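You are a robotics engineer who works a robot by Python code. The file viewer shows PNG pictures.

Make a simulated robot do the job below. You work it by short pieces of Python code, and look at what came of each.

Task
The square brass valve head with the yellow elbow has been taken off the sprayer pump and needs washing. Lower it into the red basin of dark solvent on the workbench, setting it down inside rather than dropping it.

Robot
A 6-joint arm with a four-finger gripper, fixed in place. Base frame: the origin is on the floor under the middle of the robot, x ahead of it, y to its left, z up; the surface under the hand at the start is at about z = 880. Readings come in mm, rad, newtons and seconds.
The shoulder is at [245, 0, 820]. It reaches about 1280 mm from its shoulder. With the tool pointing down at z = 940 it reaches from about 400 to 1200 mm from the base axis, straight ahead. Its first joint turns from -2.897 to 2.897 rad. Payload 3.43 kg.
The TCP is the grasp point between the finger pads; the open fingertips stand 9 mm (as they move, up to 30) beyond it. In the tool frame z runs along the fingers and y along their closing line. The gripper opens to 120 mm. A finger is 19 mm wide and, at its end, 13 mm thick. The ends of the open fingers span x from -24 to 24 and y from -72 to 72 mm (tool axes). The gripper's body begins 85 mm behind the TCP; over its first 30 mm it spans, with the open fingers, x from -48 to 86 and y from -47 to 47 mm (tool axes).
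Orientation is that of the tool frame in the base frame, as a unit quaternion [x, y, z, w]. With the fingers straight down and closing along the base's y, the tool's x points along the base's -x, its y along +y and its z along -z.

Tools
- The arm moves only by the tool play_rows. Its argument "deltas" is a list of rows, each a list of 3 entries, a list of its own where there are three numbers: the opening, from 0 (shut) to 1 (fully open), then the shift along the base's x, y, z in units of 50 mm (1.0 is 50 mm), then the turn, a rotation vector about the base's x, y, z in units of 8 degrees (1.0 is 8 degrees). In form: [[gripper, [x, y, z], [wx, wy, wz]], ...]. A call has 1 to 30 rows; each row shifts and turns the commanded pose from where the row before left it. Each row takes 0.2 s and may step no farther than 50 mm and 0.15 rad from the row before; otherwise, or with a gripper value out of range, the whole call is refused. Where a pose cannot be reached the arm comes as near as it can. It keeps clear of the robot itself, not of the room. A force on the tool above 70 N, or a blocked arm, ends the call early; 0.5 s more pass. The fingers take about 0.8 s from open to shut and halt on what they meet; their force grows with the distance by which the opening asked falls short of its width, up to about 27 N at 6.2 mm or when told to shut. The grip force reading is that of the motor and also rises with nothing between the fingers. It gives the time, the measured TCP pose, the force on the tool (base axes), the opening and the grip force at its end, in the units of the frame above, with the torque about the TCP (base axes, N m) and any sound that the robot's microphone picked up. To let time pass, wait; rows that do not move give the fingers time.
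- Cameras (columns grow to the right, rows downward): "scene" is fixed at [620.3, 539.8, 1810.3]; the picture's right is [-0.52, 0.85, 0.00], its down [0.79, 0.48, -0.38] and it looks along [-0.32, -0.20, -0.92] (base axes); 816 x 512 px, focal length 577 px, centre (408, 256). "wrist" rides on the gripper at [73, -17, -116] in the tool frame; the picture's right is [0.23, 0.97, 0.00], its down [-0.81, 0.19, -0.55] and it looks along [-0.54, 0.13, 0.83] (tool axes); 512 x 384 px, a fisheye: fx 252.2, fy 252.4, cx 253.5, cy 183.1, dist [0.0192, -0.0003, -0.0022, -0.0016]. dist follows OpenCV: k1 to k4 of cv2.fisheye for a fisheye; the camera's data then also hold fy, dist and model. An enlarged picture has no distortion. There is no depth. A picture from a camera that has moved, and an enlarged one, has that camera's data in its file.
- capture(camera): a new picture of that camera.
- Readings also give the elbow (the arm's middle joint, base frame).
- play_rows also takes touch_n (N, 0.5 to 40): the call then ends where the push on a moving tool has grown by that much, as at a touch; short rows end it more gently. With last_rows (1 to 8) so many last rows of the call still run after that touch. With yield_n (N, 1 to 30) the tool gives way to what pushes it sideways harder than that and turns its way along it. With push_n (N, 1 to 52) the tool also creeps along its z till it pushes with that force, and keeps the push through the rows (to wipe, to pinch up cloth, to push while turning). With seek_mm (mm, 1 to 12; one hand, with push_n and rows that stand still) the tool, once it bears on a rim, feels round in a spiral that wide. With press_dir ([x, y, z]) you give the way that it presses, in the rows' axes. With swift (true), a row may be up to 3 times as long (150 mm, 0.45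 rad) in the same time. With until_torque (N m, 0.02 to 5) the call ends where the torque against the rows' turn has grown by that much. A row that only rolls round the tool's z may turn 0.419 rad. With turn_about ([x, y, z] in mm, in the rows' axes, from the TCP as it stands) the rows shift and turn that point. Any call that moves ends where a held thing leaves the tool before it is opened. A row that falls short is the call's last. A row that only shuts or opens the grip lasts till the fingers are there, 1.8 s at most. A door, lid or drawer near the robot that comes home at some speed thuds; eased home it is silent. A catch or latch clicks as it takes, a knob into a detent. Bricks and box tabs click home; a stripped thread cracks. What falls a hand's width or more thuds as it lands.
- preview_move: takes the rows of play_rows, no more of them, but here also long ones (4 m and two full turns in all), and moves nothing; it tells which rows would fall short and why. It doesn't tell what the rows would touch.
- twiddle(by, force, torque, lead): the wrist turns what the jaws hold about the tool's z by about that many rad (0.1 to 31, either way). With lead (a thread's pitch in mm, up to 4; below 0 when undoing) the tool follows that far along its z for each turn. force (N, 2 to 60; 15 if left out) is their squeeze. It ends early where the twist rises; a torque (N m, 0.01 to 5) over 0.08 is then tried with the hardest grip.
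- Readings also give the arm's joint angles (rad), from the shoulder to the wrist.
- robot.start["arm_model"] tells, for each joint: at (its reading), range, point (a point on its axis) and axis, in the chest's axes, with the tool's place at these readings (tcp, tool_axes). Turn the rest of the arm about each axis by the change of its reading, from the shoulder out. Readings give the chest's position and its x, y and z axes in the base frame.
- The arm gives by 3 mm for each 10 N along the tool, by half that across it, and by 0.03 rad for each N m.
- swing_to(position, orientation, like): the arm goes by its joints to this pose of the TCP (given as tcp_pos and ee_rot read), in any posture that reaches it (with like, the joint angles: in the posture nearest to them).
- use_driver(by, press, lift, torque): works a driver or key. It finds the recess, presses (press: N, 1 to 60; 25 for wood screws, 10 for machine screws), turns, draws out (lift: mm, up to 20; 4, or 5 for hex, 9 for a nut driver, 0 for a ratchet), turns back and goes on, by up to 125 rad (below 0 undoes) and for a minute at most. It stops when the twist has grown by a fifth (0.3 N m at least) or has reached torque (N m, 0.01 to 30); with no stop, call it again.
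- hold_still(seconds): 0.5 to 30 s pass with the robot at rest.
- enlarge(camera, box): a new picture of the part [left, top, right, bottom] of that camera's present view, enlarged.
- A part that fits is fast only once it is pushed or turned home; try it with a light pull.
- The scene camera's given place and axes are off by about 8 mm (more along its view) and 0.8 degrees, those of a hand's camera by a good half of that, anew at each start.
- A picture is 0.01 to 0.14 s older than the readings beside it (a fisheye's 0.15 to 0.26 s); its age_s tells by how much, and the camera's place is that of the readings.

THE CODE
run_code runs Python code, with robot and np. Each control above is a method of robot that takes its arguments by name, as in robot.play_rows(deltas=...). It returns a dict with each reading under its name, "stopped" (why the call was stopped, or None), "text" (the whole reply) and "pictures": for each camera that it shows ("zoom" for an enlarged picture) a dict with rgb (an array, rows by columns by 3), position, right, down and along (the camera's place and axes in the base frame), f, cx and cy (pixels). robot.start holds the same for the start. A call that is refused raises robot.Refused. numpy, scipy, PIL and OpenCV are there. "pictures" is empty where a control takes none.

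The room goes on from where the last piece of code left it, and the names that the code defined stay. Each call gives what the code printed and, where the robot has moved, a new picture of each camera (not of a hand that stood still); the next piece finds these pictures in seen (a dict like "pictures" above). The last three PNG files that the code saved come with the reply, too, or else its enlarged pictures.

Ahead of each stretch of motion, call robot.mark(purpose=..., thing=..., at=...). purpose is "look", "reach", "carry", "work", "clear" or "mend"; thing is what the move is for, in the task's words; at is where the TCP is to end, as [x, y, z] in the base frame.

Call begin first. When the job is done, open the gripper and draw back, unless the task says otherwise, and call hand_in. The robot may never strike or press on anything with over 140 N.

Request:
begin()

```text
The code runs in /workdir/runs/start0.
time_s: 0.0
tcp_pos: [205.5, 469.8, 1217.5]
ee_rot: [-0.002, 1.0, 0.001, -0.001]
contact_force: [0.2, -0.4, 0.3]
torque: [0.01, 0.01, 0.0]
grip_width: 119.6
grasp_force: 0.1
joint angles: [-1.698, -0.112, 0.0, 1.223, -0.012, 1.562, 1.696]
elbow: [252.0, -56.4, 1314.7]
chest position: [256.0, 7.4, 818.2]
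chest axes: [[0.9999, 0.0002, -0.0134], [-0.0004, 1.0, -0.009], [0.0134, 0.0091, 0.9999]]
at 0 s; pictures: scene, wrist
```

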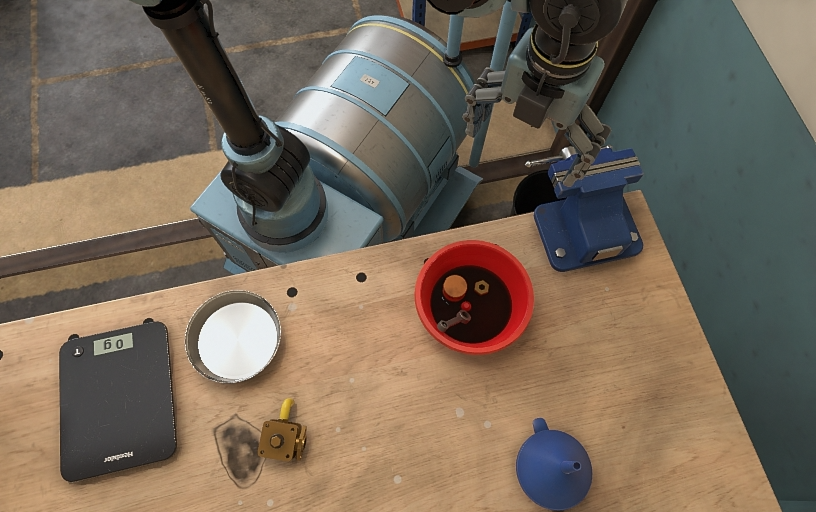

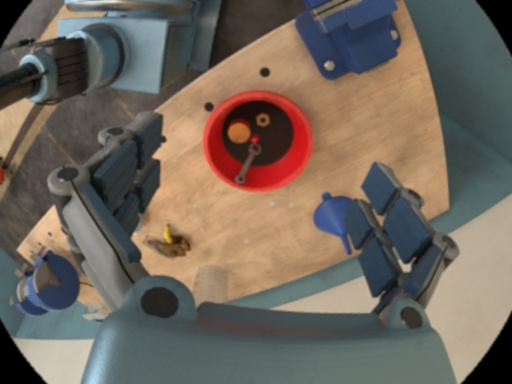

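```python
from PIL import Image
print(robot.start.keys())
for k,v in robot.start.items():
    if k!='pictures': print(k, v)
for c,p in robot.start['pictures'].items():
    print(c,{k:v for k,v in p.items() if k!='rgb'})
z1=robot.enlarge(camera='scene',box=[240,385,330,475])
z2=robot.enlarge(camera='scene',box=[405,230,545,365])
z3=robot.enlarge(camera='wrist',box=[195,80,325,200])
for i,z in enumerate([z1,z2,z3]):
    p=z['pictures']['zoom']; print({k:v for k,v in p.items() if k!='rgb'}, p['rgb'].shape)
```

```text
dict_keys(['stopped', 'text', 'time_s', 'tcp_pos', 'ee_rot', 'contact_force', 'torque', 'grip_width', 'grasp_force', 'joint angles', 'elbow', 'chest position', 'chest axes', 'pictures', 'arm_model'])
stopped None
text time_s: 0.0
tcp_pos: [205.5, 469.8, 1217.5]
ee_rot: [-0.002, 1.0, 0.001, -0.001]
contact_force: [0.2, -0.4, 0.3]
torque: [0.01, 0.01, 0.0]
grip_width: 119.6
grasp_force: 0.1
joint angles: [-1.698, -0.112, 0.0, 1.223, -0.012, 1.562, 1.696]
elbow: [252.0, -56.4, 1314.7]
chest position: [256.0, 7.4, 818.2]
chest axes: [[0.9999, 0.0002, -0.0134], [-0.0004, 1.0, -0.009], [0.0134, 0.0091, 0.9999]]
time_s 0.0
tcp_pos [205.5, 469.8, 1217.5]
ee_rot [-0.002, 1.0, 0.001, -0.001]
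contact_force [0.2, -0.4, 0.3]
torque [0.01, 0.01, 0.0]
grip_width 119.6
grasp_force 0.1
joint angles [-1.698, -0.112, 0.0, 1.223, -0.012, 1.562, 1.696]
elbow [252.0, -56.4, 1314.7]
chest position [256.0, 7.4, 818.2]
chest axes [[0.9999, 0.0002, -0.0134], [-0.0004, 1.0, -0.009], [0.0134, 0.0091, 0.9999]]
arm_model {'at': [-1.69751, -0.1117, 0.0, 1.22417, -0.01169, 1.56207, 1.69629], 'range': [[-2.86234, 2.86234], [-0.90757, 1.46608], [0.0, 0.0], [0.48869, 2.9147], [-2.86234, 2.86234], [-2.00713, 2.00713], [-3.00197, 3.00197]], 'point': [[-8.8, -6.0, -158.6], [-11.0, -7.4, 1.4], [-10.8, -25.3, 149.8], [-10.6, -67.0, 496.0], [-65.1, 343.8, 649.1], [-77.8, 443.0, 649.9], [-76.2, 444.3, 584.9]], 'axis': [[0.0134, 0.009, -0.9999], [0.0, 0.0, 0.0], [0.0, 0.0, 0.0], [0.0, 0.0, 0.0], [-0.1265, 0.9919, 0.0073], [-0.9917, -0.1263, -0.0261], [0.0239, 0.0192, -0.9995]], 'slides': [False, False, False, False, False, False, False], 'tcp': [-72.0, 447.7, 407.0], 'tool_axes': [[-0.9997, -0.0011, -0.0239], [-0.0016, 0.9998, 0.0192], [0.0239, 0.0192, -0.9995]]}
scene {'position': array([ 620.3,  539.8, 1810.3]), 'right': array([-0.5242,  0.8516,  0.    ]), 'down': array([ 0.7875,  0.4848, -0.3806]), 'along': array([-0.3241, -0.1995, -0.9247]), 'f': 577.0, 'cx': 408.0, 'cy': 256.0, 'age_s': 0.017}
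wrist {'position': array([ 132.9,  449.7, 1334.4]), 'right': array([-0.2311,  0.973 ,  0.0024]), 'down': array([0.8122, 0.1916, 0.551 ]), 'along': array([ 0.5356,  0.1293, -0.8345]), 'f': 252.2, 'cx': 253.5, 'cy': 183.1, 'fy': 252.4, 'dist': array([ 0.0192, -0.0003, -0.0022, -0.0016]), 'model': 'fisheye', 'age_s': 0.204}
{'position': array([ 620.3,  539.8, 1810.3]), 'right': array([-0.5242,  0.8516,  0.    ]), 'down': array([ 0.7875,  0.4848, -0.3806]), 'along': array([-0.3241, -0.1995, -0.9247]), 'f': 3282.8, 'cx': 1107.7, 'cy': -733.9, 'age_s': 0.017} (512, 816, 3)
{'position': array([ 620.3,  539.8, 1810.3]), 'right': array([-0.5242,  0.8516,  0.    ]), 'down': array([ 0.7875,  0.4848, -0.3806]), 'along': array([-0.3241, -0.1995, -0.9247]), 'f': 2188.5, 'cx': 153.9, 'cy': 98.6, 'age_s': 0.017} (512, 816, 3)
{'position': array([ 132.9,  449.7, 1334.4]), 'right': array([-0.2311,  0.973 ,  0.0024]), 'down': array([0.8122, 0.1916, 0.551 ]), 'along': array([ 0.5356,  0.1293, -0.8345]), 'f': 919.4, 'cx': 229.1, 'cy': 428.1, 'age_s': 0.204} (512, 512, 3)
at 0 s; pictures: 002_zoom.png, 003_zoom.png, 004_zoom.png
```

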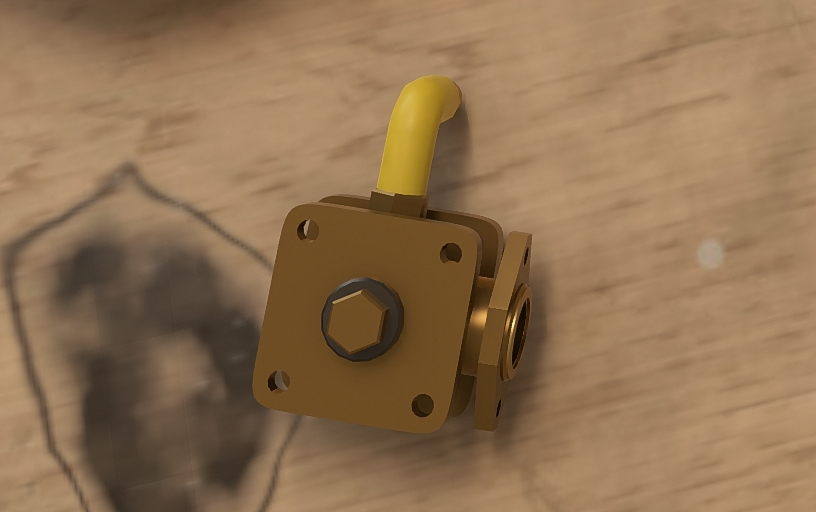

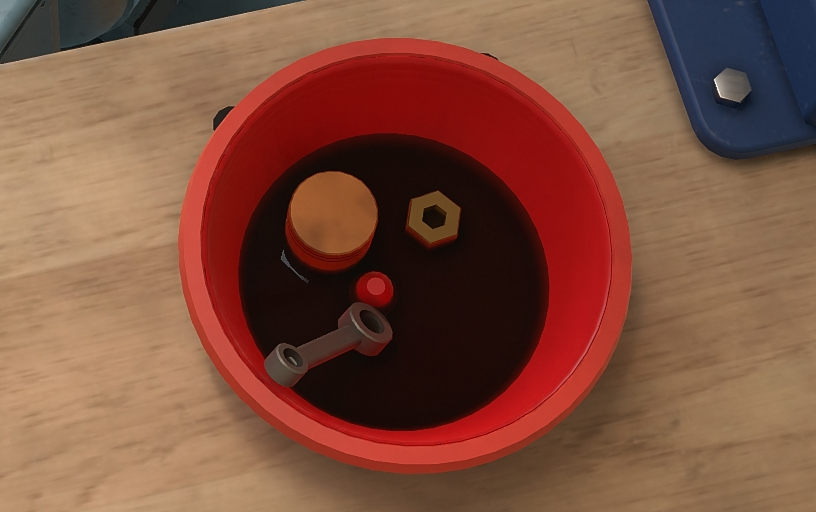

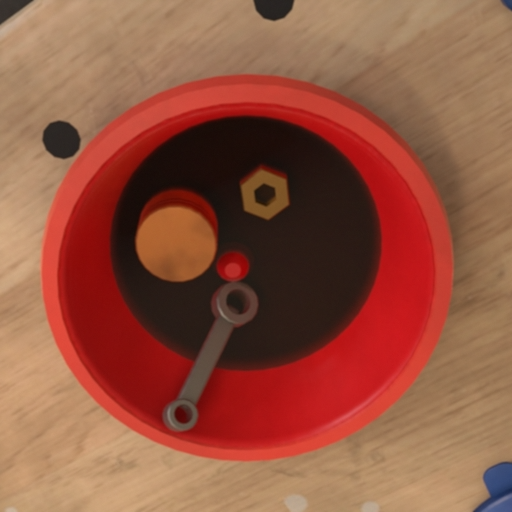

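```python
z4=robot.enlarge(camera='wrist',box=[140,212,204,270])
p=z4['pictures']['zoom']; print({k:v for k,v in p.items() if k!='rgb'}, p['rgb'].shape)
def ray(p,u,v):
    if p.get('model')=='fisheye':
        import cv2
        K=np.array([[p['f'],0,p['cx']],[0,p['fy'],p['cy']],[0,0,1]])
        x,y=cv2.fisheye.undistortPoints(np.array([[[u,v]]],float),K,np.array(p['dist']).reshape(4,1))[0,0]
    else:
        x,y=(u-p['cx'])/p['f'],(v-p['cy'])/p['f']
    d=np.array(p['along'])+x*np.array(p['right'])+y*np.array(p['down'])
    return np.array(p['position'],float),d/np.linalg.norm(d)
def onz(p,u,v,z):
    o,d=ray(p,u,v); return o+d*(z-o[2])/d[2]
def tri(*obs):
    A=np.zeros((3,3));b=np.zeros(3);R=[]
    for p,u,v in obs:
        o,d=ray(p,u,v);M=np.eye(3)-np.outer(d,d);A+=M;b+=M@o;R.append((o,M))
    X=np.linalg.solve(A,b)
    return X.round(1),[round(float(np.linalg.norm(M@(X-o))),1) for o,M in R]
def proj(p,X):
    d=np.array(X,float)-p['position'];c=np.array([d@p['right'],d@p['down'],d@p['along']])
    if p.get('model')=='fisheye':
        r=np.hypot(c[0],c[1]);th=np.arctan2(r,c[2]);k=p['dist']
        td=th*(1+k[0]*th**2+k[1]*th**4+k[2]*th**6+k[3]*th**8)
        return np.array([p['cx']+p['f']*td*c[0]/r,p['cy']+p['fy']*td*c[1]/r])
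    return np.array([p['cx']+p['f']*c[0]/c[2],p['cy']+p['f']*c[1]/c[2]])
P1,P2,P3,P4=[z['pictures']['zoom'] for z in (z1,z2,z3,z4)]
S0=robot.start['pictures']['scene'];W0=robot.start['pictures']['wrist']
print('nut',tri((P2,433,217),(P3,265,195)))
print('piston',tri((P2,333,212),(P3,176,243)))
print('red',tri((P2,375,286),(P3,233,270)))
print('rod big',tri((P2,369,322),(P3,237,302)))
print('rod small',tri((P2,290,358),(P3,182,414)))
print('hole',tri((S0,361,277),(W0,160,139)))
print('hole2',tri((P2,229,121),(P3,61,139)))
print('bolt',tri((S0,560,252),(W0,329,66)))
print('spot',tri((S0,460,412),(P3,295,503)))
print('spot',tri((S0,488,424),(P3,370,510)))
```

```text
{'position': array([ 132.9,  449.7, 1334.4]), 'right': array([-0.2311,  0.973 ,  0.0024]), 'down': array([0.8122, 0.1916, 0.551 ]), 'along': array([ 0.5356,  0.1293, -0.8345]), 'f': 1692.8, 'cx': 849.1, 'cy': -167.6, 'age_s': 0.204} (512, 512, 3)
nut (array([280.2, 490.1, 897.2]), [13.3, 13.3])
piston (array([307.8, 452.7, 911.9]), [12.7, 12.7])
red (array([321.8, 484.1, 897.3]), [13.3, 13.3])
rod big (array([337.9, 490. , 899.3]), [13.3, 13.3])
rod small (array([382.9, 472.7, 944.8]), [12.6, 12.6])
hole (array([368.7, 298.3, 871.9]), [9.3, 9.3])
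hole2 (array([282.4, 386.5, 873. ]), [13.4, 13.4])
bolt (array([154.7, 572.3, 907.8]), [13.4, 13.4])
spot (array([473. , 560.2, 880. ]), [13.4, 13.4])
spot (array([465.5, 606.2, 883.1]), [13.7, 13.7])
at 0 s; pictures: 005_zoom.png
```

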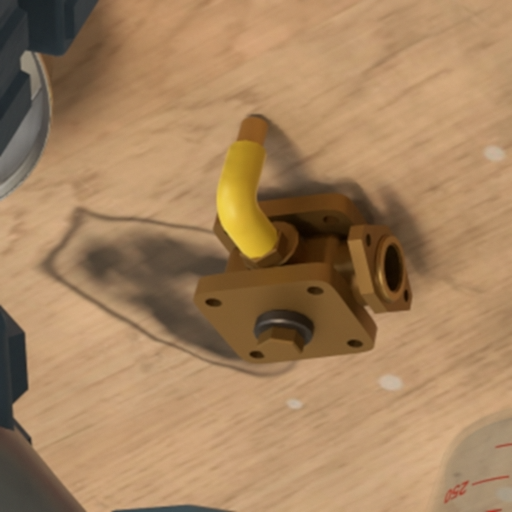

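```python
for a,b in [((308,230),(213,302)),((451,253),(316,290)),((423,405),(355,343)),((279,380),(256,355)),((356,322),(281,346))]:
    print(tri((P1,*a),(P4,*b)), onz(P1,*a,930).round(1), onz(P4,*b,930).round(1))
print('elbow tip', onz(P4,255,120,885).round(1))
print('beaker', onz(W0,211,275,880))
print('funnel', onz(W0,333,213,880), onz(S0,553,470,880))
print('tin', onz(S0,238,340,880))
print('vise', onz(S0,595,170,1000))
z5=robot.enlarge(camera='wrist',box=[130,200,290,320])
z6=robot.enlarge(camera='scene',box=[440,0,680,200])
```

```text
(array([650.2, 325.7, 920.9]), [12.6, 12.6]) [649.9 315.1 930. ] [635.2 341.2 930. ]
(array([634.9, 361.2, 921.3]), [12.9, 12.9]) [635.1 349.9 930. ] [620.8 375.9 930. ]
(array([669.2, 375.8, 914.3]), [12.9, 12.9]) [669.  365.8 930. ] [645.5 391.1 930. ]
(array([684.1, 340.4, 914.6]), [12.7, 12.7]) [683.3 331.  930. ] [660.1 357.  930. ]
(array([661.5, 351.6, 926.5]), [12.9, 12.9]) [661.7 339.2 930. ] [653.2 365.5 930. ]
elbow tip [590.2 340.9 885. ]
beaker [780.23639533 471.58543593 880.        ]
funnel [464.99403289 729.07269809 880.        ] [477.36711377 709.39844785 880.        ]
tin [568.08401575 179.27517704 880.        ]
vise [  49.55982068  543.75571519 1000.        ]
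at 0 s; pictures: 006_zoom.png, 007_zoom.png
```

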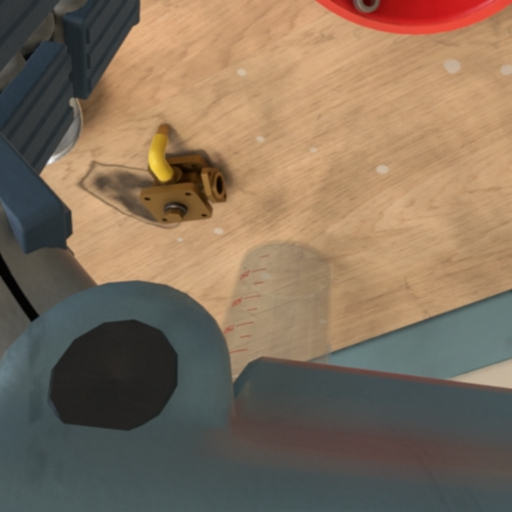

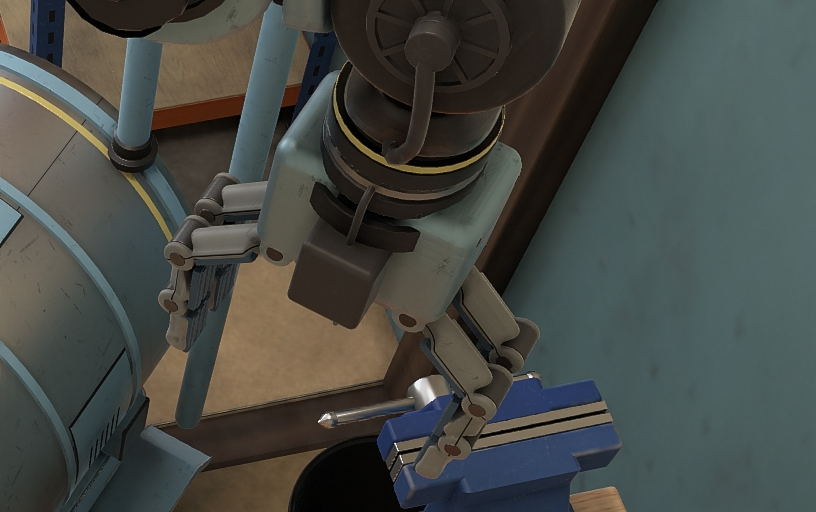

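```python
z7=robot.enlarge(camera='scene',box=[410,258,540,348])
z8=robot.enlarge(camera='wrist',box=[218,95,300,177])
P7=z7['pictures']['zoom'];P8=z8['pictures']['zoom'];P5=z5['pictures']['zoom'];P6=z6['pictures']['zoom']
for p in (P7,P8): print({k:v for k,v in p.items() if k in('f','cx','cy')})
for X in ([205.5,469.8+66,1208.5],[205.5+14.5,469.8+66,1208.5],[205.5+14.5,469.8-66,1208.5],[205.5,469.8,1217.5+85],[205.5,469.8,1217.5+180]):
    print(proj(P6,X))
```

```text
{'f': 3282.8, 'cx': 26.8, 'cy': -11.4}
{'f': 1493.1, 'cx': 221.1, 'cy': 548.0}
[475.97527462 442.80799327]
[462.75869988 465.90589312]
[213.59422209 340.38441708]
[396.17226065 255.42784124]
[458.69052573  88.39464982]
at 0 s; pictures: 008_zoom.png, 009_zoom.png
```

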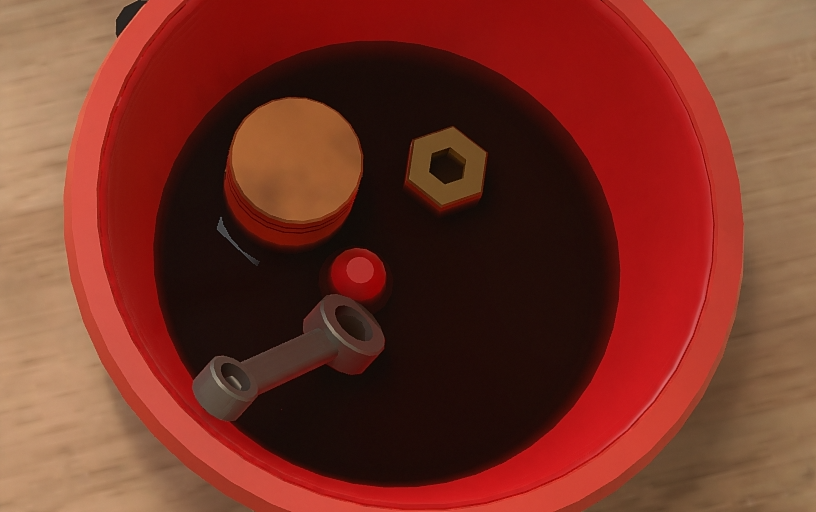

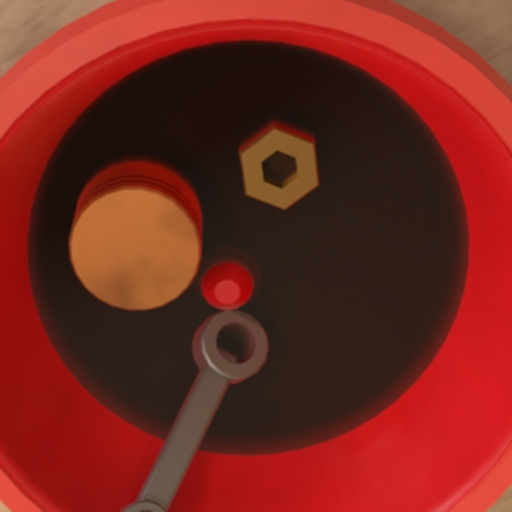

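```python
import cv2
from scipy.optimize import least_squares
from scipy.spatial.transform import Rotation as Rot
Rt0=Rot.from_quat(robot.start['ee_rot']).as_matrix()
for p in (S0,P1,P2,P6,P7): p['cam']='s'
for p in (W0,P3,P4,P5,P8): p['cam']='w'
def corr(p,c):
    q=dict(p); k=c[:6] if p['cam']=='s' else c[6:12]
    B=np.array([p['right'],p['down'],p['along']]).T
    q['position']=p['position']+B@k[:3]
    B2=B@Rot.from_rotvec(k[3:6]).as_matrix()
    q['right'],q['down'],q['along']=B2.T
    return q
pts={'nut':[(P7,447,165),(P8,280,170)],'piston':[(P7,297,159),(P8,135,248)],'red':[(P7,360,269),(P8,227,291)],
'rodb':[(P7,353,323),(P8,234,343)],'rods':[(P7,234,377),(P3,182,414)],'hole':[(S0,361.3,277.3),(W0,160,139)],
'hole2':[(P2,229,121),(P3,61,139)],'bolt':[(P2,732,86),(W0,329,66)],'sp1':[(S0,460,412),(P5,452,66)],'sp2':[(S0,488,424),(P3,370,510)],
'sp3':[(P1,710,254),(P4,494,153)],'sp4':[(S0,397,479),(P5,382,169)],
'h1':[(P1,308,230),(P4,213,302)],'h2':[(P1,451,253),(P4,316,290)],'h3':[(P1,423,405),(P4,355,343)],'h4':[(P1,279,380),(P4,256,355)],'hex':[(P1,356,322),(P4,281,346)]}
table=['hole2','sp1','sp2','sp3','sp4']
del pts['hole']
def BA(pts,table,known=[]):
    names=list(pts)
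    x0=np.r_[np.zeros(12),880,np.concatenate([tri(*pts[n])[0] for n in names])]
    def res(x):
        c=x[:12];r=list(c/np.array([5,5,8,.008,.008,.008,3,3,3,.005,.005,.005]))
        r.append((x[12]-880)/5)
        for i,n in enumerate(names):
            X=x[13+3*i:16+3*i]
            for p,u,v in pts[n]:
                e=(proj(corr(p,c),X)-[u,v])/p['f']
                r+=list(e/(0.0007 if p['cam']=='s' else 0.002))
            if n in table: r.append((X[2]-x[12])/0.3)
        for X,p,u,v in known:
            r+=list((proj(corr(p,c),X)-[u,v])/p['f']/0.005)
        return np.array(r)
    s=least_squares(res,x0,loss='soft_l1',x_scale='jac')
    return s.x[:12],s.x[12],{n:s.x[13+3*i:16+3*i] for i,n in enumerate(names)},s
known=[([220,535.8,1212],P6,430,468),([220,403.8,1212],P6,178,340)]
C,zt,X,s=BA(pts,table,known)
np.set_printoptions(suppress=True,precision=3)
print(C,zt,s.cost)
for n in X: print(n,X[n].round(1),tri(*[(corr(p,C),u,v) for p,u,v in pts[n]])[1])
def fitc(P):
    A=np.c_[2*P[:,:2],np.ones(len(P))];b=(P[:,:2]**2).sum(1);s=np.linalg.lstsq(A,b,rcond=None)[0]
    return s[0],s[1],np.sqrt(s[2]+s[0]**2+s[1]**2)
def redcont(p):
    im=p['rgb'].astype(int);m=((im[...,0]>1.9*im[...,1])&(im[...,0]>90)).astype(np.uint8)
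    cs,h=cv2.findContours(m,cv2.RETR_EXTERNAL,cv2.CHAIN_APPROX_NONE);return max(cs,key=cv2.contourArea)[::8,0]
for z in (930,940,950,960):
    print(z,[np.round(fitc(np.array([onz(corr(p,C),u,v,z) for u,v in redcont(p)])),1) for p in (P2,P3)])
sol={'a':(P7,[(380,41),(620,270),(400,486),(155,260),(540,102),(560,418),(215,110)]),'b':(P8,[(250,41),(469,245),(250,454),(29,245),(400,98),(410,390)])}
for z in (880,890,900):
    print(z,[np.round(fitc(np.array([onz(corr(p,C),u,v,z) for u,v in L])),1) for p,L in sol.values()])
```

```text
[ 3.841 -0.954 -1.027 -0.003  0.018 -0.005 -1.221 -1.269 -1.537  0.002
 -0.009 -0.001] 881.9122208264432 5.4094463901751855
nut [274.5 497.  901.2] [0.1, 0.1]
piston [301.9 459.8 917.1] [0.3, 0.3]
red [315.9 490.7 901.1] [0.1, 0.1]
rodb [331.7 497.  903.1] [0.2, 0.2]
rods [376.4 479.3 948.8] [0.2, 0.2]
hole2 [276.4 394.3 881.9] [0.5, 0.5]
bolt [148.1 581.8 900.6] [0.1, 0.1]
sp1 [467.6 566.6 881.9] [0.1, 0.1]
sp2 [460.6 612.8 881.9] [0.0, 0.0]
sp3 [589.7 418.8 881.9] [0.1, 0.1]
sp4 [602.5 534.3 881.9] [0.6, 0.6]
h1 [640.6 332.7 925.6] [0.1, 0.1]
h2 [626.  367.6 925.5] [0.1, 0.1]
h3 [660.3 382.  918.2] [0.0, 0.0]
h4 [674.6 347.1 918.9] [0.1, 0.1]
hex [652.3 358.  930.6] [0.2, 0.2]
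930 [array([304. , 494.7,  96.6]), array([312.8, 496.7,  98.9])]
940 [array([307.6, 495.3,  95.5]), array([308.3, 495.5,  96.5])]
950 [array([311.2, 495.8,  94.4]), array([303.8, 494.3,  94. ])]
960 [array([314.7, 496.4,  93.3]), array([299.3, 493.1,  91.6])]
880 [array([301.3, 494.9,  69. ]), array([314.3, 497.5,  71. ])]
890 [array([304.7, 495.4,  68.2]), array([310.3, 496.4,  69.4])]
900 [array([308.1, 495.9,  67.5]), array([306.3, 495.3,  67.9])]
at 0 s; pictures: none, as the robot has not moved
```

```python
H=np.array([X[k] for k in('h1','h2','h3','h4')]);O=H.mean(0)
e=(H[0]+H[1]-H[2]-H[3]);e/=np.linalg.norm(e);o=(H[1]+H[2]-H[0]-H[3]);o-=e*(o@e);o/=np.linalg.norm(o);n=np.cross(o,e)
B=np.array([o,e,n]).T
print(O,B)
c1,c4=corr(P1,C),corr(P4,C)
def loc(a,b):
    x,r=tri((c1,*a),(c4,*b));return x,(B.T@(x-O)).round(1),r
def onpl(p,u,v,ax,val):
    oo,d=ray(p,u,v);oo=B.T@(oo-O);d=B.T@d;return (oo+d*(val-oo[ax])/d[ax]).round(1)
print('oval h1',loc((527,257),(369,241)));print('oval h2',loc((499,409),(407,294)));print('bore',loc((520,334),(392,270)))
print('tip',loc((450,97),(256,122)))
print('hex',loc((356,322),(281,346)))
for uv in [(270,310),(467,330),(380,213),(345,421)]: print('edge',onpl(c1,*uv,2,0))
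print('bottom hole',onpl(c4,331,219,1,18.9))
for uv in [(262,243),(245,220),(236,195),(240,170),(248,148),(255,122)]: print('elbow P4',onpl(c4,*uv,0,0))
for uv in [(402,190),(410,130),(420,100)]: print('elbow P1',onpl(c1,*uv,2,-17))
print('tip on table',B.T@(onz(c4,256,120,884)-O))
za=robot.enlarge(camera='scene',box=[250,395,320,465])
Image.fromarray(P4['rgb'][90:400,160:450]).resize((1160,1240),Image.BICUBIC).save('a.png')
Image.fromarray(P1['rgb'][50:450,220:570]).resize((1050,1200),Image.BICUBIC).save('b.png')
```

```text
[650.373 357.365 922.063] [[-0.391 -0.905  0.167]
 [ 0.921 -0.382  0.081]
 [-0.009  0.186  0.983]]
oval h1 (array([616.5, 381.6, 908.1]), array([ 35.7,  18.8, -17.4]), [0.1, 0.1])
oval h2 (array([651.6, 396.2, 899.5]), array([ 35.5, -20.1, -18.8]), [0.0, 0.0])
bore (array([633.3, 390.6, 905. ]), array([ 37.4,  -0.4, -16.9]), [0.3, 0.3])
tip (array([592.8, 333.9, 882.8]), array([  1.2,  53.8, -50.1]), [0.7, 0.7])
hex (array([652.4, 358.1, 930.6]), array([-0.2, -0.5,  8.8]), [0.2, 0.2])
edge [-24.6  -2.1   0. ]
edge [26.6  0.7  0. ]
edge [-1.2 25.8  0. ]
edge [ -0.1 -26.    0. ]
bottom hole [ 19.1  18.9 -29.1]
elbow P4 [  0.   29.  -15.4]
elbow P4 [  0.   43.8 -15.5]
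elbow P4 [  0.   53.5 -19.4]
elbow P4 [  0.   55.1 -28.7]
elbow P4 [  0.   53.8 -39. ]
elbow P4 [  0.   53.8 -50.4]
elbow P1 [ -0.   30.6 -17. ]
elbow P1 [ -0.9  46.  -17. ]
elbow P1 [  0.2  54.  -17. ]
tip on table [  1.613  56.077 -49.318]
at 0 s; pictures: a.png, b.png
```

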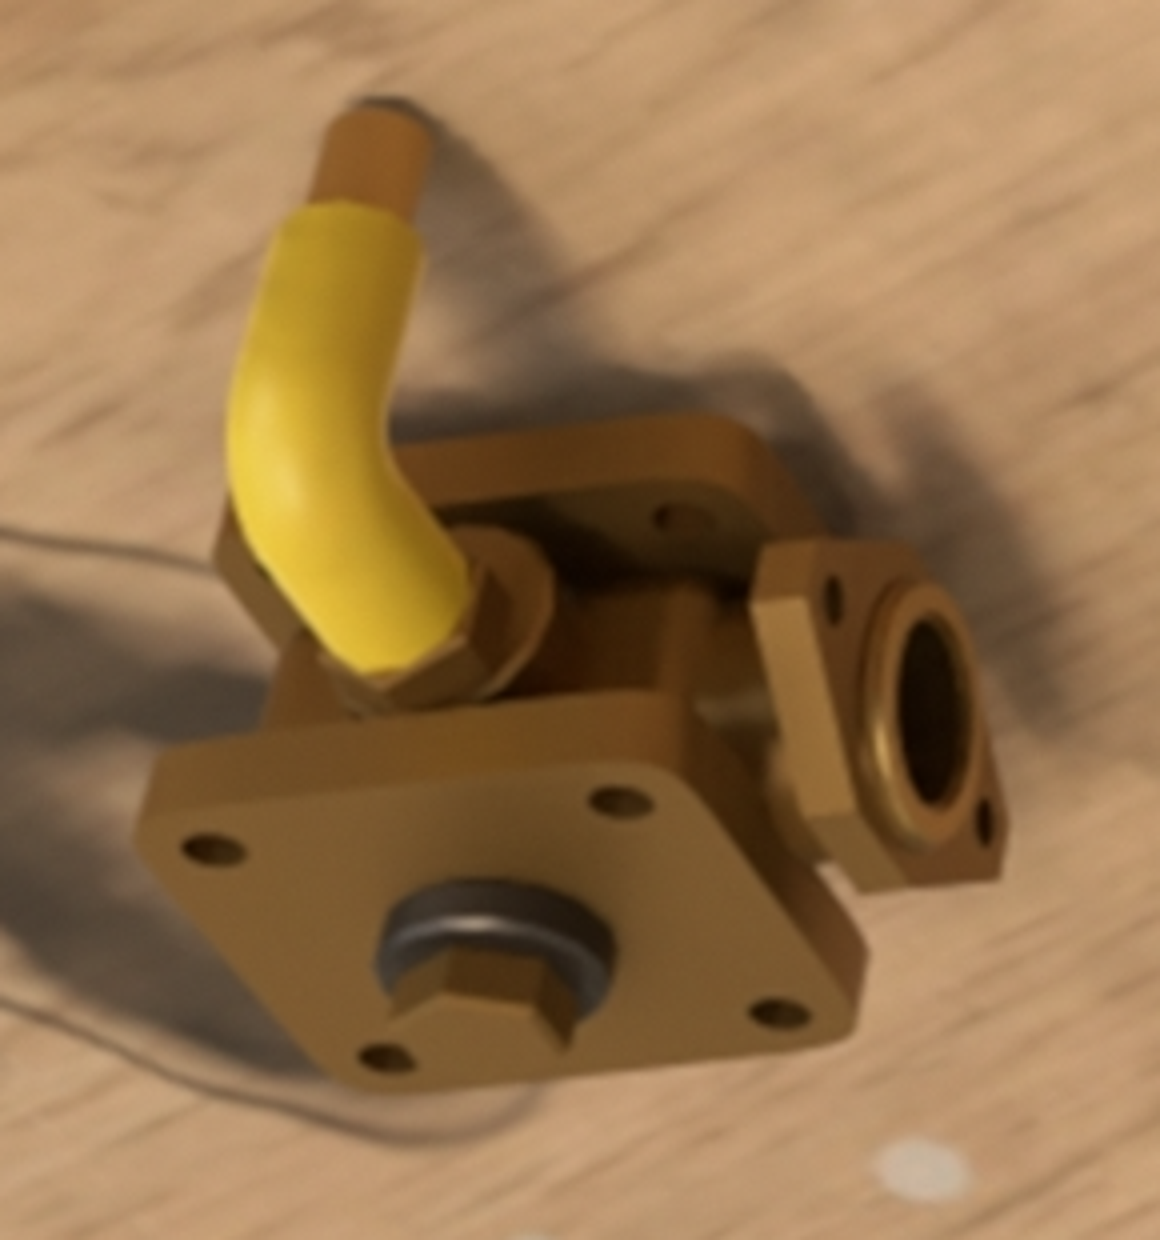

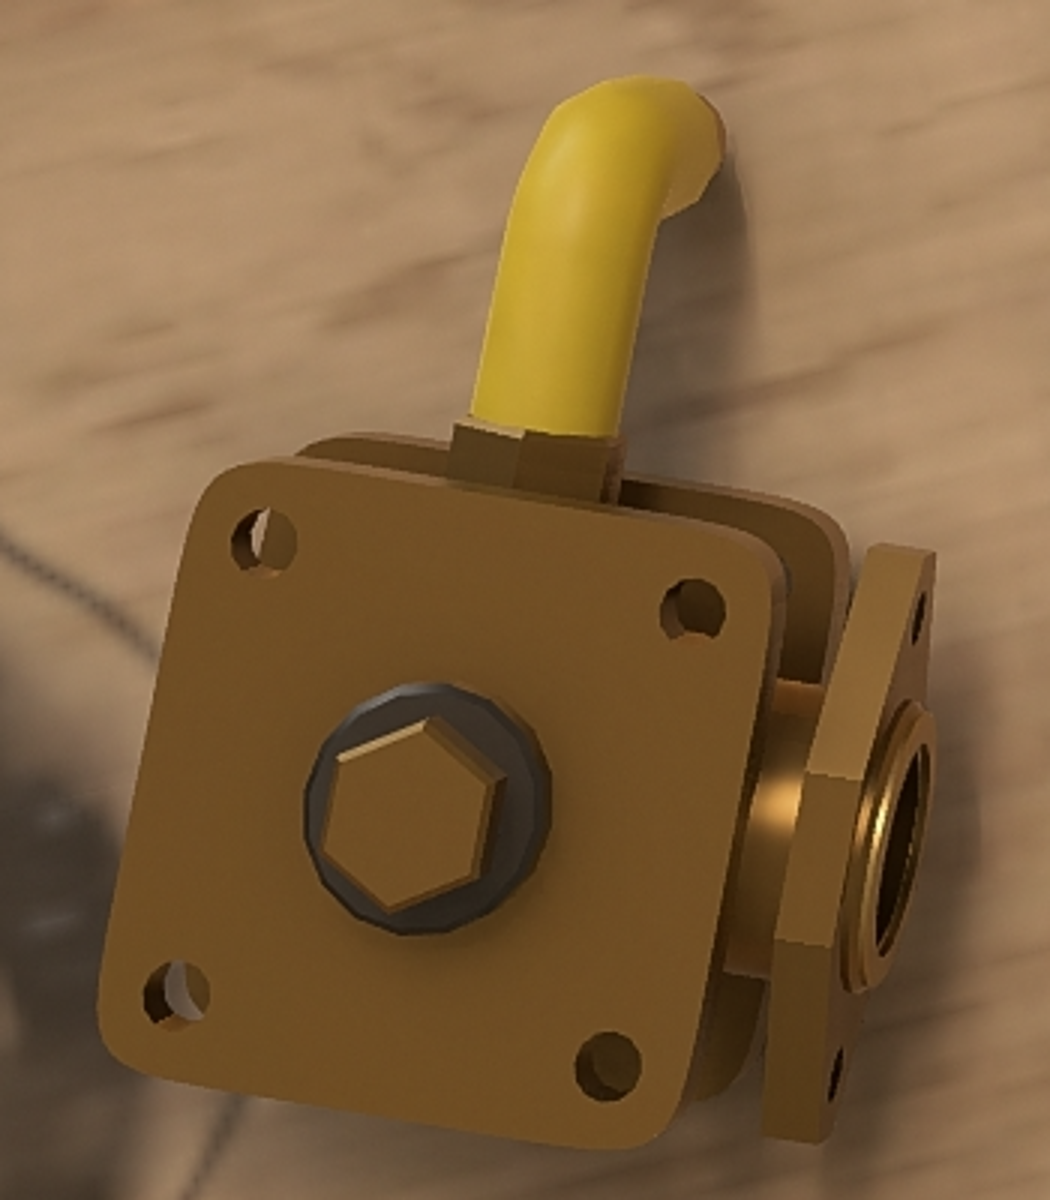

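```python
def model():
    P=[]
    sq=[]
    for sx,sy,a0 in((1,1,0),(-1,1,90),(-1,-1,180),(1,-1,270)):
        for a in np.radians(a0+np.arange(0,91,30)): sq.append([20*sx+6*np.cos(a),20*sy+6*np.sin(a)])
    for t in np.arange(-16,17,4): sq+=[[t,26],[t,-26],[26,t],[-26,t]]
    for nn in(0,-29,-35): P+=[[a,b,nn] for a,b in sq]
    P+=[[a,b,-35] for a in(-16,0,16) for b in(-16,0,16)]
    for oo in(30.5,35.5):
        for ee,h in((-24,5),(-16,9),(-7,13),(0,13),(7,13),(16,9),(24,5)): P+=[[oo,ee,-17.5+h],[oo,ee,-17.5-h]]
    A=np.radians(np.arange(0,360,45))
    P+=[[37.5,11*np.cos(a),-17.5+11*np.sin(a)] for a in A]
    for ee in(32,38,44): P+=[[6.3*np.cos(a),ee,-17+6.3*np.sin(a)] for a in A]
    for nn,r in((-24,6.3),(-31,6.3),(-39,6.3),(-50,4.5)): P+=[[r*np.cos(a),54+r*np.sin(a),nn] for a in A]
    return np.array(P,float)
M=model();Mw=M@B.T
print('lowest',Mw[:,2].min())
bc=np.array([307.5,495.5])
cyl=[(274.5,497,13,901.5),(301.9,459.8,19.5,917.5),(315.9,490.7,10,901),(331,497,13,909),(345,491.5,6,921),(360,485.5,6,936),(376.4,479.3,10,954)]
def sdf(P,parts=False):
    r=np.hypot(P[...,0]-bc[0],P[...,1]-bc[1]);z=P[...,2]
    dw=(68+0.41*(z-897)-r)*0.925
    dw=np.where(z>941,np.hypot(np.maximum(86-r,0),z-941),dw)
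    D=[dw]
    for x,y,rr,zz in cyl:
        a=np.hypot(P[...,0]-x,P[...,1]-y)-rr;b=z-zz
        D.append(np.where((a>0)&(b>0),np.hypot(a,b),np.maximum(a,b)))
    D=np.array(D)
    return D if parts else D.min(0)
eh=np.array([e[0],e[1],0]);eh/=np.linalg.norm(eh);oh=np.array([eh[1],-eh[0],0])
def fing(opt):
    F=[]
    for w in(-24,24):
        if opt=='A':
            for s in(-26-13-4,37.5+13+4): F.append(oh*s+eh*(w+2)+[0,0,-22])
        else:
            for s in(-26-13-4,26+13+4): F.append(eh*s+oh*w+[0,0,-12])
    return np.array(F)
gx,gy=np.meshgrid(np.arange(-45,46,1.5),np.arange(-20,50,1.5));G=np.c_[gx.ravel()+bc[0],gy.ravel()+bc[1],np.zeros(gx.size)]
for zf in(885,893):
  print('lowest point at',zf)
  for yaw in range(-180,180,10):
    R=Rot.from_euler('z',yaw,degrees=True).as_matrix()
    off=[0,0,zf-Mw[:,2].min()]
    d=sdf(G[:,None]+(Mw@R.T+off)[None]).min(1);i=d.argmax()
    print(yaw,(G[i,:2]-bc),d[i].round(1),[sdf(G[i]+fing(k)@R.T+off).min().round(1) for k in'AB'])
```

```text
lowest -39.93900878041391
lowest point at 885
-180 [-34.5  10. ] -3.0 [np.float64(-11.1), np.float64(-9.5)]
-170 [-36.    8.5] -2.9 [np.float64(-12.9), np.float64(-10.0)]
-160 [-36.  10.] -3.7 [np.float64(-14.0), np.float64(-8.6)]
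-150 [-36.  10.] -4.1 [np.float64(-14.6), np.float64(-6.6)]
-140 [12. -5.] -5.0 [np.float64(-2.1), np.float64(4.1)]
-130 [13.5 -5. ] -4.7 [np.float64(-2.7), np.float64(-2.7)]
-120 [15. -2.] -5.1 [np.float64(-3.6), np.float64(-4.6)]
-110 [13.5  1. ] -4.4 [np.float64(-8.0), np.float64(-4.6)]
-100 [15.  4.] -4.8 [np.float64(-4.1), np.float64(-4.6)]
-90 [27.  4.] -4.6 [np.float64(-14.6), np.float64(0.5)]
-80 [19.5  1. ] -4.5 [np.float64(-14.3), np.float64(-1.7)]
-70 [19.5 -0.5] -4.3 [np.float64(-6.2), np.float64(-7.4)]
-60 [19.5 -2. ] -3.8 [np.float64(-4.6), np.float64(-2.6)]
-50 [34.5 -9.5] -4.1 [np.float64(-14.6), np.float64(-8.8)]
-40 [25.5 10. ] -3.8 [np.float64(-12.3), np.float64(-1.7)]
-30 [24. 10.] -3.0 [np.float64(-13.1), np.float64(-4.0)]
-20 [21.  17.5] -5.4 [np.float64(-12.0), np.float64(-1.7)]
-10 [ 1.5 32.5] -4.2 [np.float64(-19.2), np.float64(-1.1)]
0 [ 0. 31.] -3.0 [np.float64(-17.9), np.float64(-1.5)]
10 [ 1.5 31. ] -2.6 [np.float64(-17.4), np.float64(-3.6)]
20 [-3. 31.] -3.0 [np.float64(-17.3), np.float64(-3.9)]
30 [-4.5 32.5] -3.6 [np.float64(-18.0), np.float64(-6.3)]
40 [-7.5 34. ] -4.9 [np.float64(-18.9), np.float64(-8.5)]
50 [-21.  16.] -4.3 [np.float64(-13.6), np.float64(-4.6)]
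60 [-24.  16.] -3.0 [np.float64(-15.8), np.float64(-4.6)]
70 [15. 16.] -2.6 [np.float64(0.8), np.float64(-4.6)]
80 [-1.5 40. ] -1.9 [np.float64(-8.3), np.float64(-12.6)]
90 [-6.  38.5] -1.3 [np.float64(-8.4), np.float64(-11.9)]
100 [ 0. 37.] -2.9 [np.float64(-11.1), np.float64(-10.8)]
110 [ 0.  38.5] -4.1 [np.float64(-13.9), np.float64(-11.6)]
120 [-3.  38.5] -4.5 [np.float64(-14.6), np.float64(-11.2)]
130 [-6. 37.] -3.9 [np.float64(-13.9), np.float64(-9.5)]
140 [-6.  38.5] -5.0 [np.float64(-15.6), np.float64(-9.0)]
150 [-9. 37.] -3.9 [np.float64(-14.6), np.float64(-7.0)]
160 [-13.5  35.5] -4.0 [np.float64(-14.4), np.float64(-6.2)]
170 [-34.5  11.5] -4.0 [np.float64(-10.9), np.float64(-10.2)]
lowest point at 893
-180 [-34.5  10. ] -3.0 [np.float64(-8.1), np.float64(-6.5)]
-170 [-36.    8.5] -2.7 [np.float64(-9.9), np.float64(-6.9)]
-160 [-37.5   8.5] -2.7 [np.float64(-11.9), np.float64(-7.0)]
-150 [-37.5   8.5] -2.9 [np.float64(-12.0), np.float64(-5.1)]
-140 [-40.5   7. ] -4.0 [np.float64(-14.2), np.float64(-5.7)]
-130 [13.5 -5. ] -4.7 [np.float64(0.4), np.float64(3.4)]
-120 [-24.    2.5] -3.7 [np.float64(1.8), np.float64(3.4)]
-110 [15.  1.] -4.1 [np.float64(-7.4), np.float64(3.4)]
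-100 [15.  4.] -3.9 [np.float64(-1.1), np.float64(3.4)]
-90 [31.5  4. ] -3.9 [np.float64(-15.4), np.float64(0.2)]
-80 [28.5  7. ] -3.9 [np.float64(-13.3), np.float64(-6.9)]
-70 [28.5  7. ] -3.0 [np.float64(-13.2), np.float64(0.3)]
-60 [27.   8.5] -3.0 [np.float64(-11.9), np.float64(1.9)]
-50 [27. 10.] -2.8 [np.float64(-11.7), np.float64(0.6)]
-40 [25.5 10. ] -2.6 [np.float64(-9.2), np.float64(1.3)]
-30 [24. 10.] -2.5 [np.float64(-6.6), np.float64(-4.0)]
-20 [ 4.5 35.5] -3.9 [np.float64(-18.8), np.float64(0.7)]
-10 [ 0. 34.] -2.3 [np.float64(-17.4), np.float64(1.4)]
0 [-4.5 32.5] -0.8 [np.float64(-16.4), np.float64(1.8)]
10 [-7.5 29.5] 1.1 [np.float64(-14.3), np.float64(2.9)]
20 [-9.  29.5] 0.6 [np.float64(-14.7), np.float64(1.1)]
30 [-18.   20.5] 0.0 [np.float64(-11.1), np.float64(3.6)]
40 [-22.5  20.5] 0.0 [np.float64(-14.2), np.float64(3.4)]
50 [-24.   20.5] -0.1 [np.float64(-15.4), np.float64(1.0)]
60 [-24.  19.] -0.1 [np.float64(-14.2), np.float64(0.4)]
70 [ 0. 46.] -2.2 [np.float64(-11.1), np.float64(-13.8)]
80 [-1.5 41.5] -0.4 [np.float64(-6.5), np.float64(-10.9)]
90 [-6.  38.5] 0.1 [np.float64(-5.4), np.float64(-8.9)]
100 [-7.5 34. ] -0.9 [np.float64(-3.6), np.float64(-5.6)]
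110 [-9. 31.] -2.1 [np.float64(-2.8), np.float64(-3.4)]
120 [-3.  38.5] -2.4 [np.float64(-11.6), np.float64(-8.2)]
130 [-10.5  34. ] -0.2 [np.float64(-8.6), np.float64(-5.7)]
140 [-12.   35.5] -0.9 [np.float64(-10.9), np.float64(-6.4)]
150 [-12.  37.] -1.8 [np.float64(-12.5), np.float64(-5.7)]
160 [-12.  37.] -1.9 [np.float64(-12.0), np.float64(-3.2)]
170 [-40.5  10. ] -3.1 [np.float64(-11.0), np.float64(-12.1)]
at 0 s; pictures: none, as the robot has not moved
```

```python
c5=corr(P5,C)
for uv in[(247,250),(285,242),(315,250),(330,268)]: print('beaker base',onz(c5,*uv,882).round(0))
last=robot.start
def pose(r=None):
    r=r or last
    return np.array(r['tcp_pos'],float),Rot.from_quat(r['ee_rot'])
def rows_to(p1,R1,g0,g1,N,ctrl=None,p0=None,R0=None,rot_span=(0,1)):
    a,b=pose(); p0=a if p0 is None else np.array(p0,float); R0=b if R0 is None else R0
    cp=[p0]+[np.array(c,float) for c in(ctrl or[])]+[np.array(p1,float)]
    def bez(t):
        q=list(cp)
        while len(q)>1:q=[(1-t)*q[i]+t*q[i+1] for i in range(len(q)-1)]
        return q[0]
    T=np.linspace(0,1,400);Q=np.array([bez(t) for t in T]);L=np.r_[0,np.cumsum(np.linalg.norm(np.diff(Q,axis=0),axis=1))]+T*1e-9
    u=(np.arange(N)+.5)/N;v=np.minimum(1,np.minimum(u,1-u)/0.3);v=np.sin(v*np.pi/2);s=np.r_[0,np.cumsum(v)]/v.sum()
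    Pp=np.array([bez(np.interp(x*L[-1],L,T)) for x in s])
    w=(R1*R0.inv()).as_rotvec();sr=np.clip((s-rot_span[0])/(rot_span[1]-rot_span[0]),0,1)
    return [[float(g0+(g1-g0)*s[i+1]),((Pp[i+1]-Pp[i])/50).tolist(),(w*(sr[i+1]-sr[i])/np.radians(8)).tolist()] for i in range(N)]
def chk(rows): print('max step',max(np.linalg.norm(r[1]) for r in rows)*50,max(np.linalg.norm(r[2]) for r in rows)*np.radians(8))
Rg=Rot.from_matrix(np.array([o,-e,-n]).T)
hov=O+n*130
rows=rows_to(hov,Rg,1,0.6,18,ctrl=[O+n*270+[-90,20,0]]);chk(rows)
print(hov,robot.preview_move(deltas=rows)['text'])
```

```text
beaker base [751. 424. 882.]
beaker base [729. 461. 882.]
beaker base [734. 493. 882.]
beaker base [760. 513. 882.]
max step 37.1480319819568 0.08423082476512633
[ 672.134  367.869 1049.797] every row is in reach
at 0 s; pictures: scene, wrist
```

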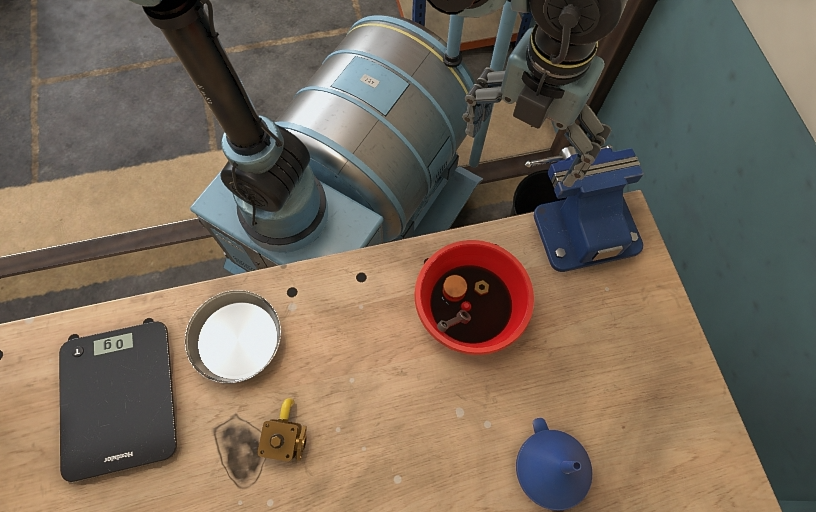

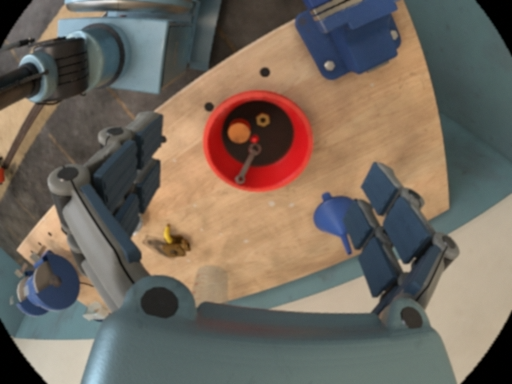

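```python
hov=O+n*115+[-8,-3,0]
rows=rows_to(hov,Rg,1,0.6,18,ctrl=[O+n*270+[-80,10,0]]);chk(rows)
robot.mark(purpose='reach',thing='square brass valve head',at=(O+n*18).round().tolist())
last=robot.play_rows(deltas=rows);print(last['text'])
```

```text
max step 37.34060538290517 0.08423082476512633
time_s: 4.7
tcp_pos: [660.6, 363.3, 1035.5]
ee_rot: [0.55, 0.83, -0.082, -0.047]
contact_force: [0.3, -0.5, -0.1]
torque: [-0.02, 0.02, 0.0]
grip_width: 72.5
grasp_force: 0.0
joint angles: [-0.703, 0.07, 0.0, 1.644, 0.044, 1.738, 1.88]
elbow: [273.4, 22.1, 1316.9]
joints allow a turn about the tool's z of: [1.047, -4.887]
chest position: [256.1, 7.3, 818.1]
chest axes: [[0.9999, 0.0002, -0.0136], [-0.0003, 1.0, -0.009], [0.0136, 0.009, 0.9999]]
at 5 s; pictures: scene, wrist
```

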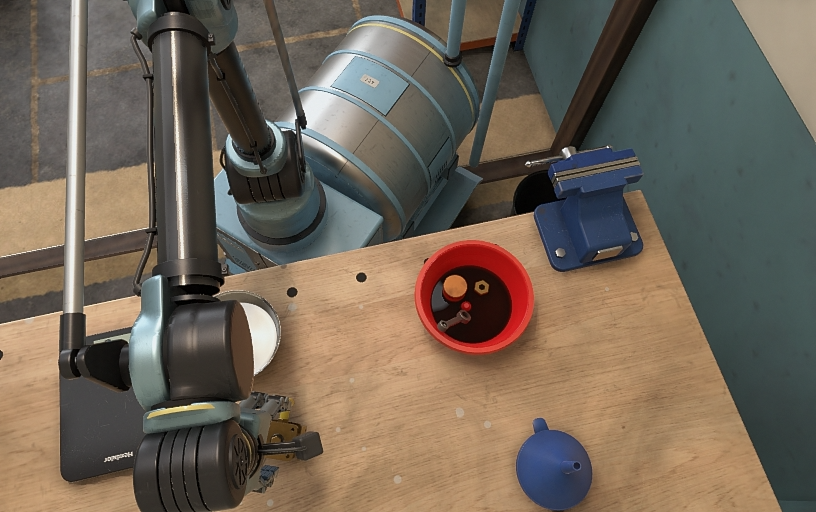

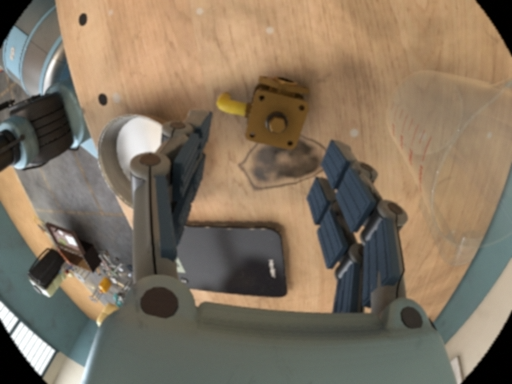

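```python
r1=last;W1=seen['wrist'];W1['cam']='w';S1=seen['scene'];S1['cam']='s'
def zoom(cam,box):
    p=robot.enlarge(camera=cam,box=box)['pictures']['zoom'];p['cam']=cam[0];return p
Q1=zoom('wrist',[210,60,320,170]);Q2=zoom('wrist',[290,125,420,255]);Q3=zoom('scene',[215,385,335,500])
for k in('h1','h2','h3','h4','hex'):print(k,proj(corr(Q1,C),X[k]))
for k in table:print(k,proj(corr(W1,C),X[k]))
print(W1['position'],Q1['f'],Q2['f'])
```

```text
h1 [163.765 352.108]
h2 [200.354 187.51 ]
h3 [371.701 228.34 ]
h4 [319.947 386.491]
hex [267.01  307.512]
hole2 [ 71.142 -48.906]
sp1 [ 250.853 -122.526]
sp2 [ 270.547 -145.397]
sp3 [262.308  29.154]
sp4 [342.014 -45.471]
[ 635.8  431.9 1150.9] 1047.9 790.9
at 5 s; pictures: 015_zoom.png, 016_zoom.png, 017_zoom.png
```

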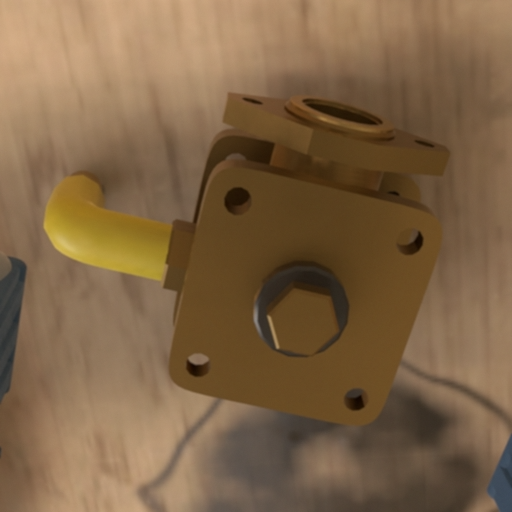

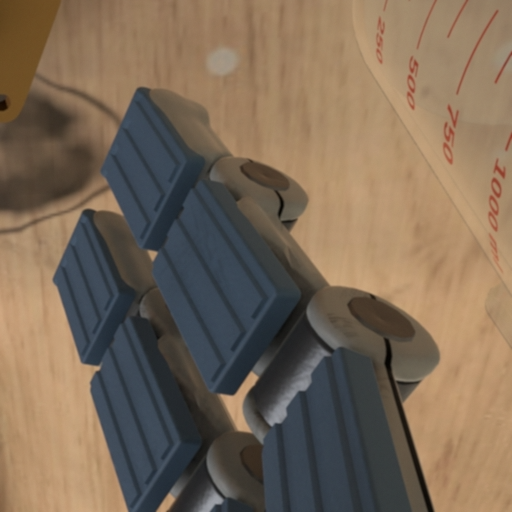

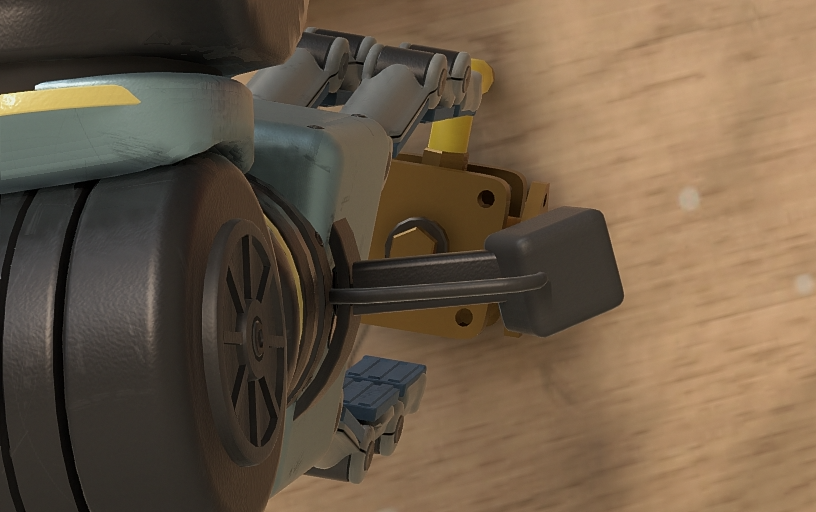

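```python
Q4=zoom('wrist',[140,95,250,215]);Q5=zoom('wrist',[30,0,330,125])
print(Q5['rgb'].shape)
def toolcam(p,r):
    t,R=pose(r);R=R.as_matrix();q=dict(p)
    q['position']=R.T@(p['position']-t)
    for k in('right','down','along'):q[k]=R.T@p[k]
    return q
T2=toolcam(Q2,r1)
for uv in[(139,88),(101,170),(83,210),(53,279),(183,160),(141,247),(116,288),(81,362)]:
    oo,d=ray(T2,*uv);print(uv,(oo+d*(36.25-oo[1])/d[1]).round(1))
```

```text
(512, 512, 3)
(139, 88) [28.7 36.2  9.5]
(101, 170) [12.  36.2 10.3]
(83, 210) [ 3.1 36.2 10.5]
(53, 279) [-13.4  36.2  10.3]
(183, 160) [ 28.1  36.2 -14.8]
(141, 247) [ 12.8  36.2 -15.3]
(116, 288) [  3.6  36.2 -14. ]
(81, 362) [-12.3  36.2 -14.6]
at 5 s; pictures: 018_zoom.png, 019_zoom.png
```

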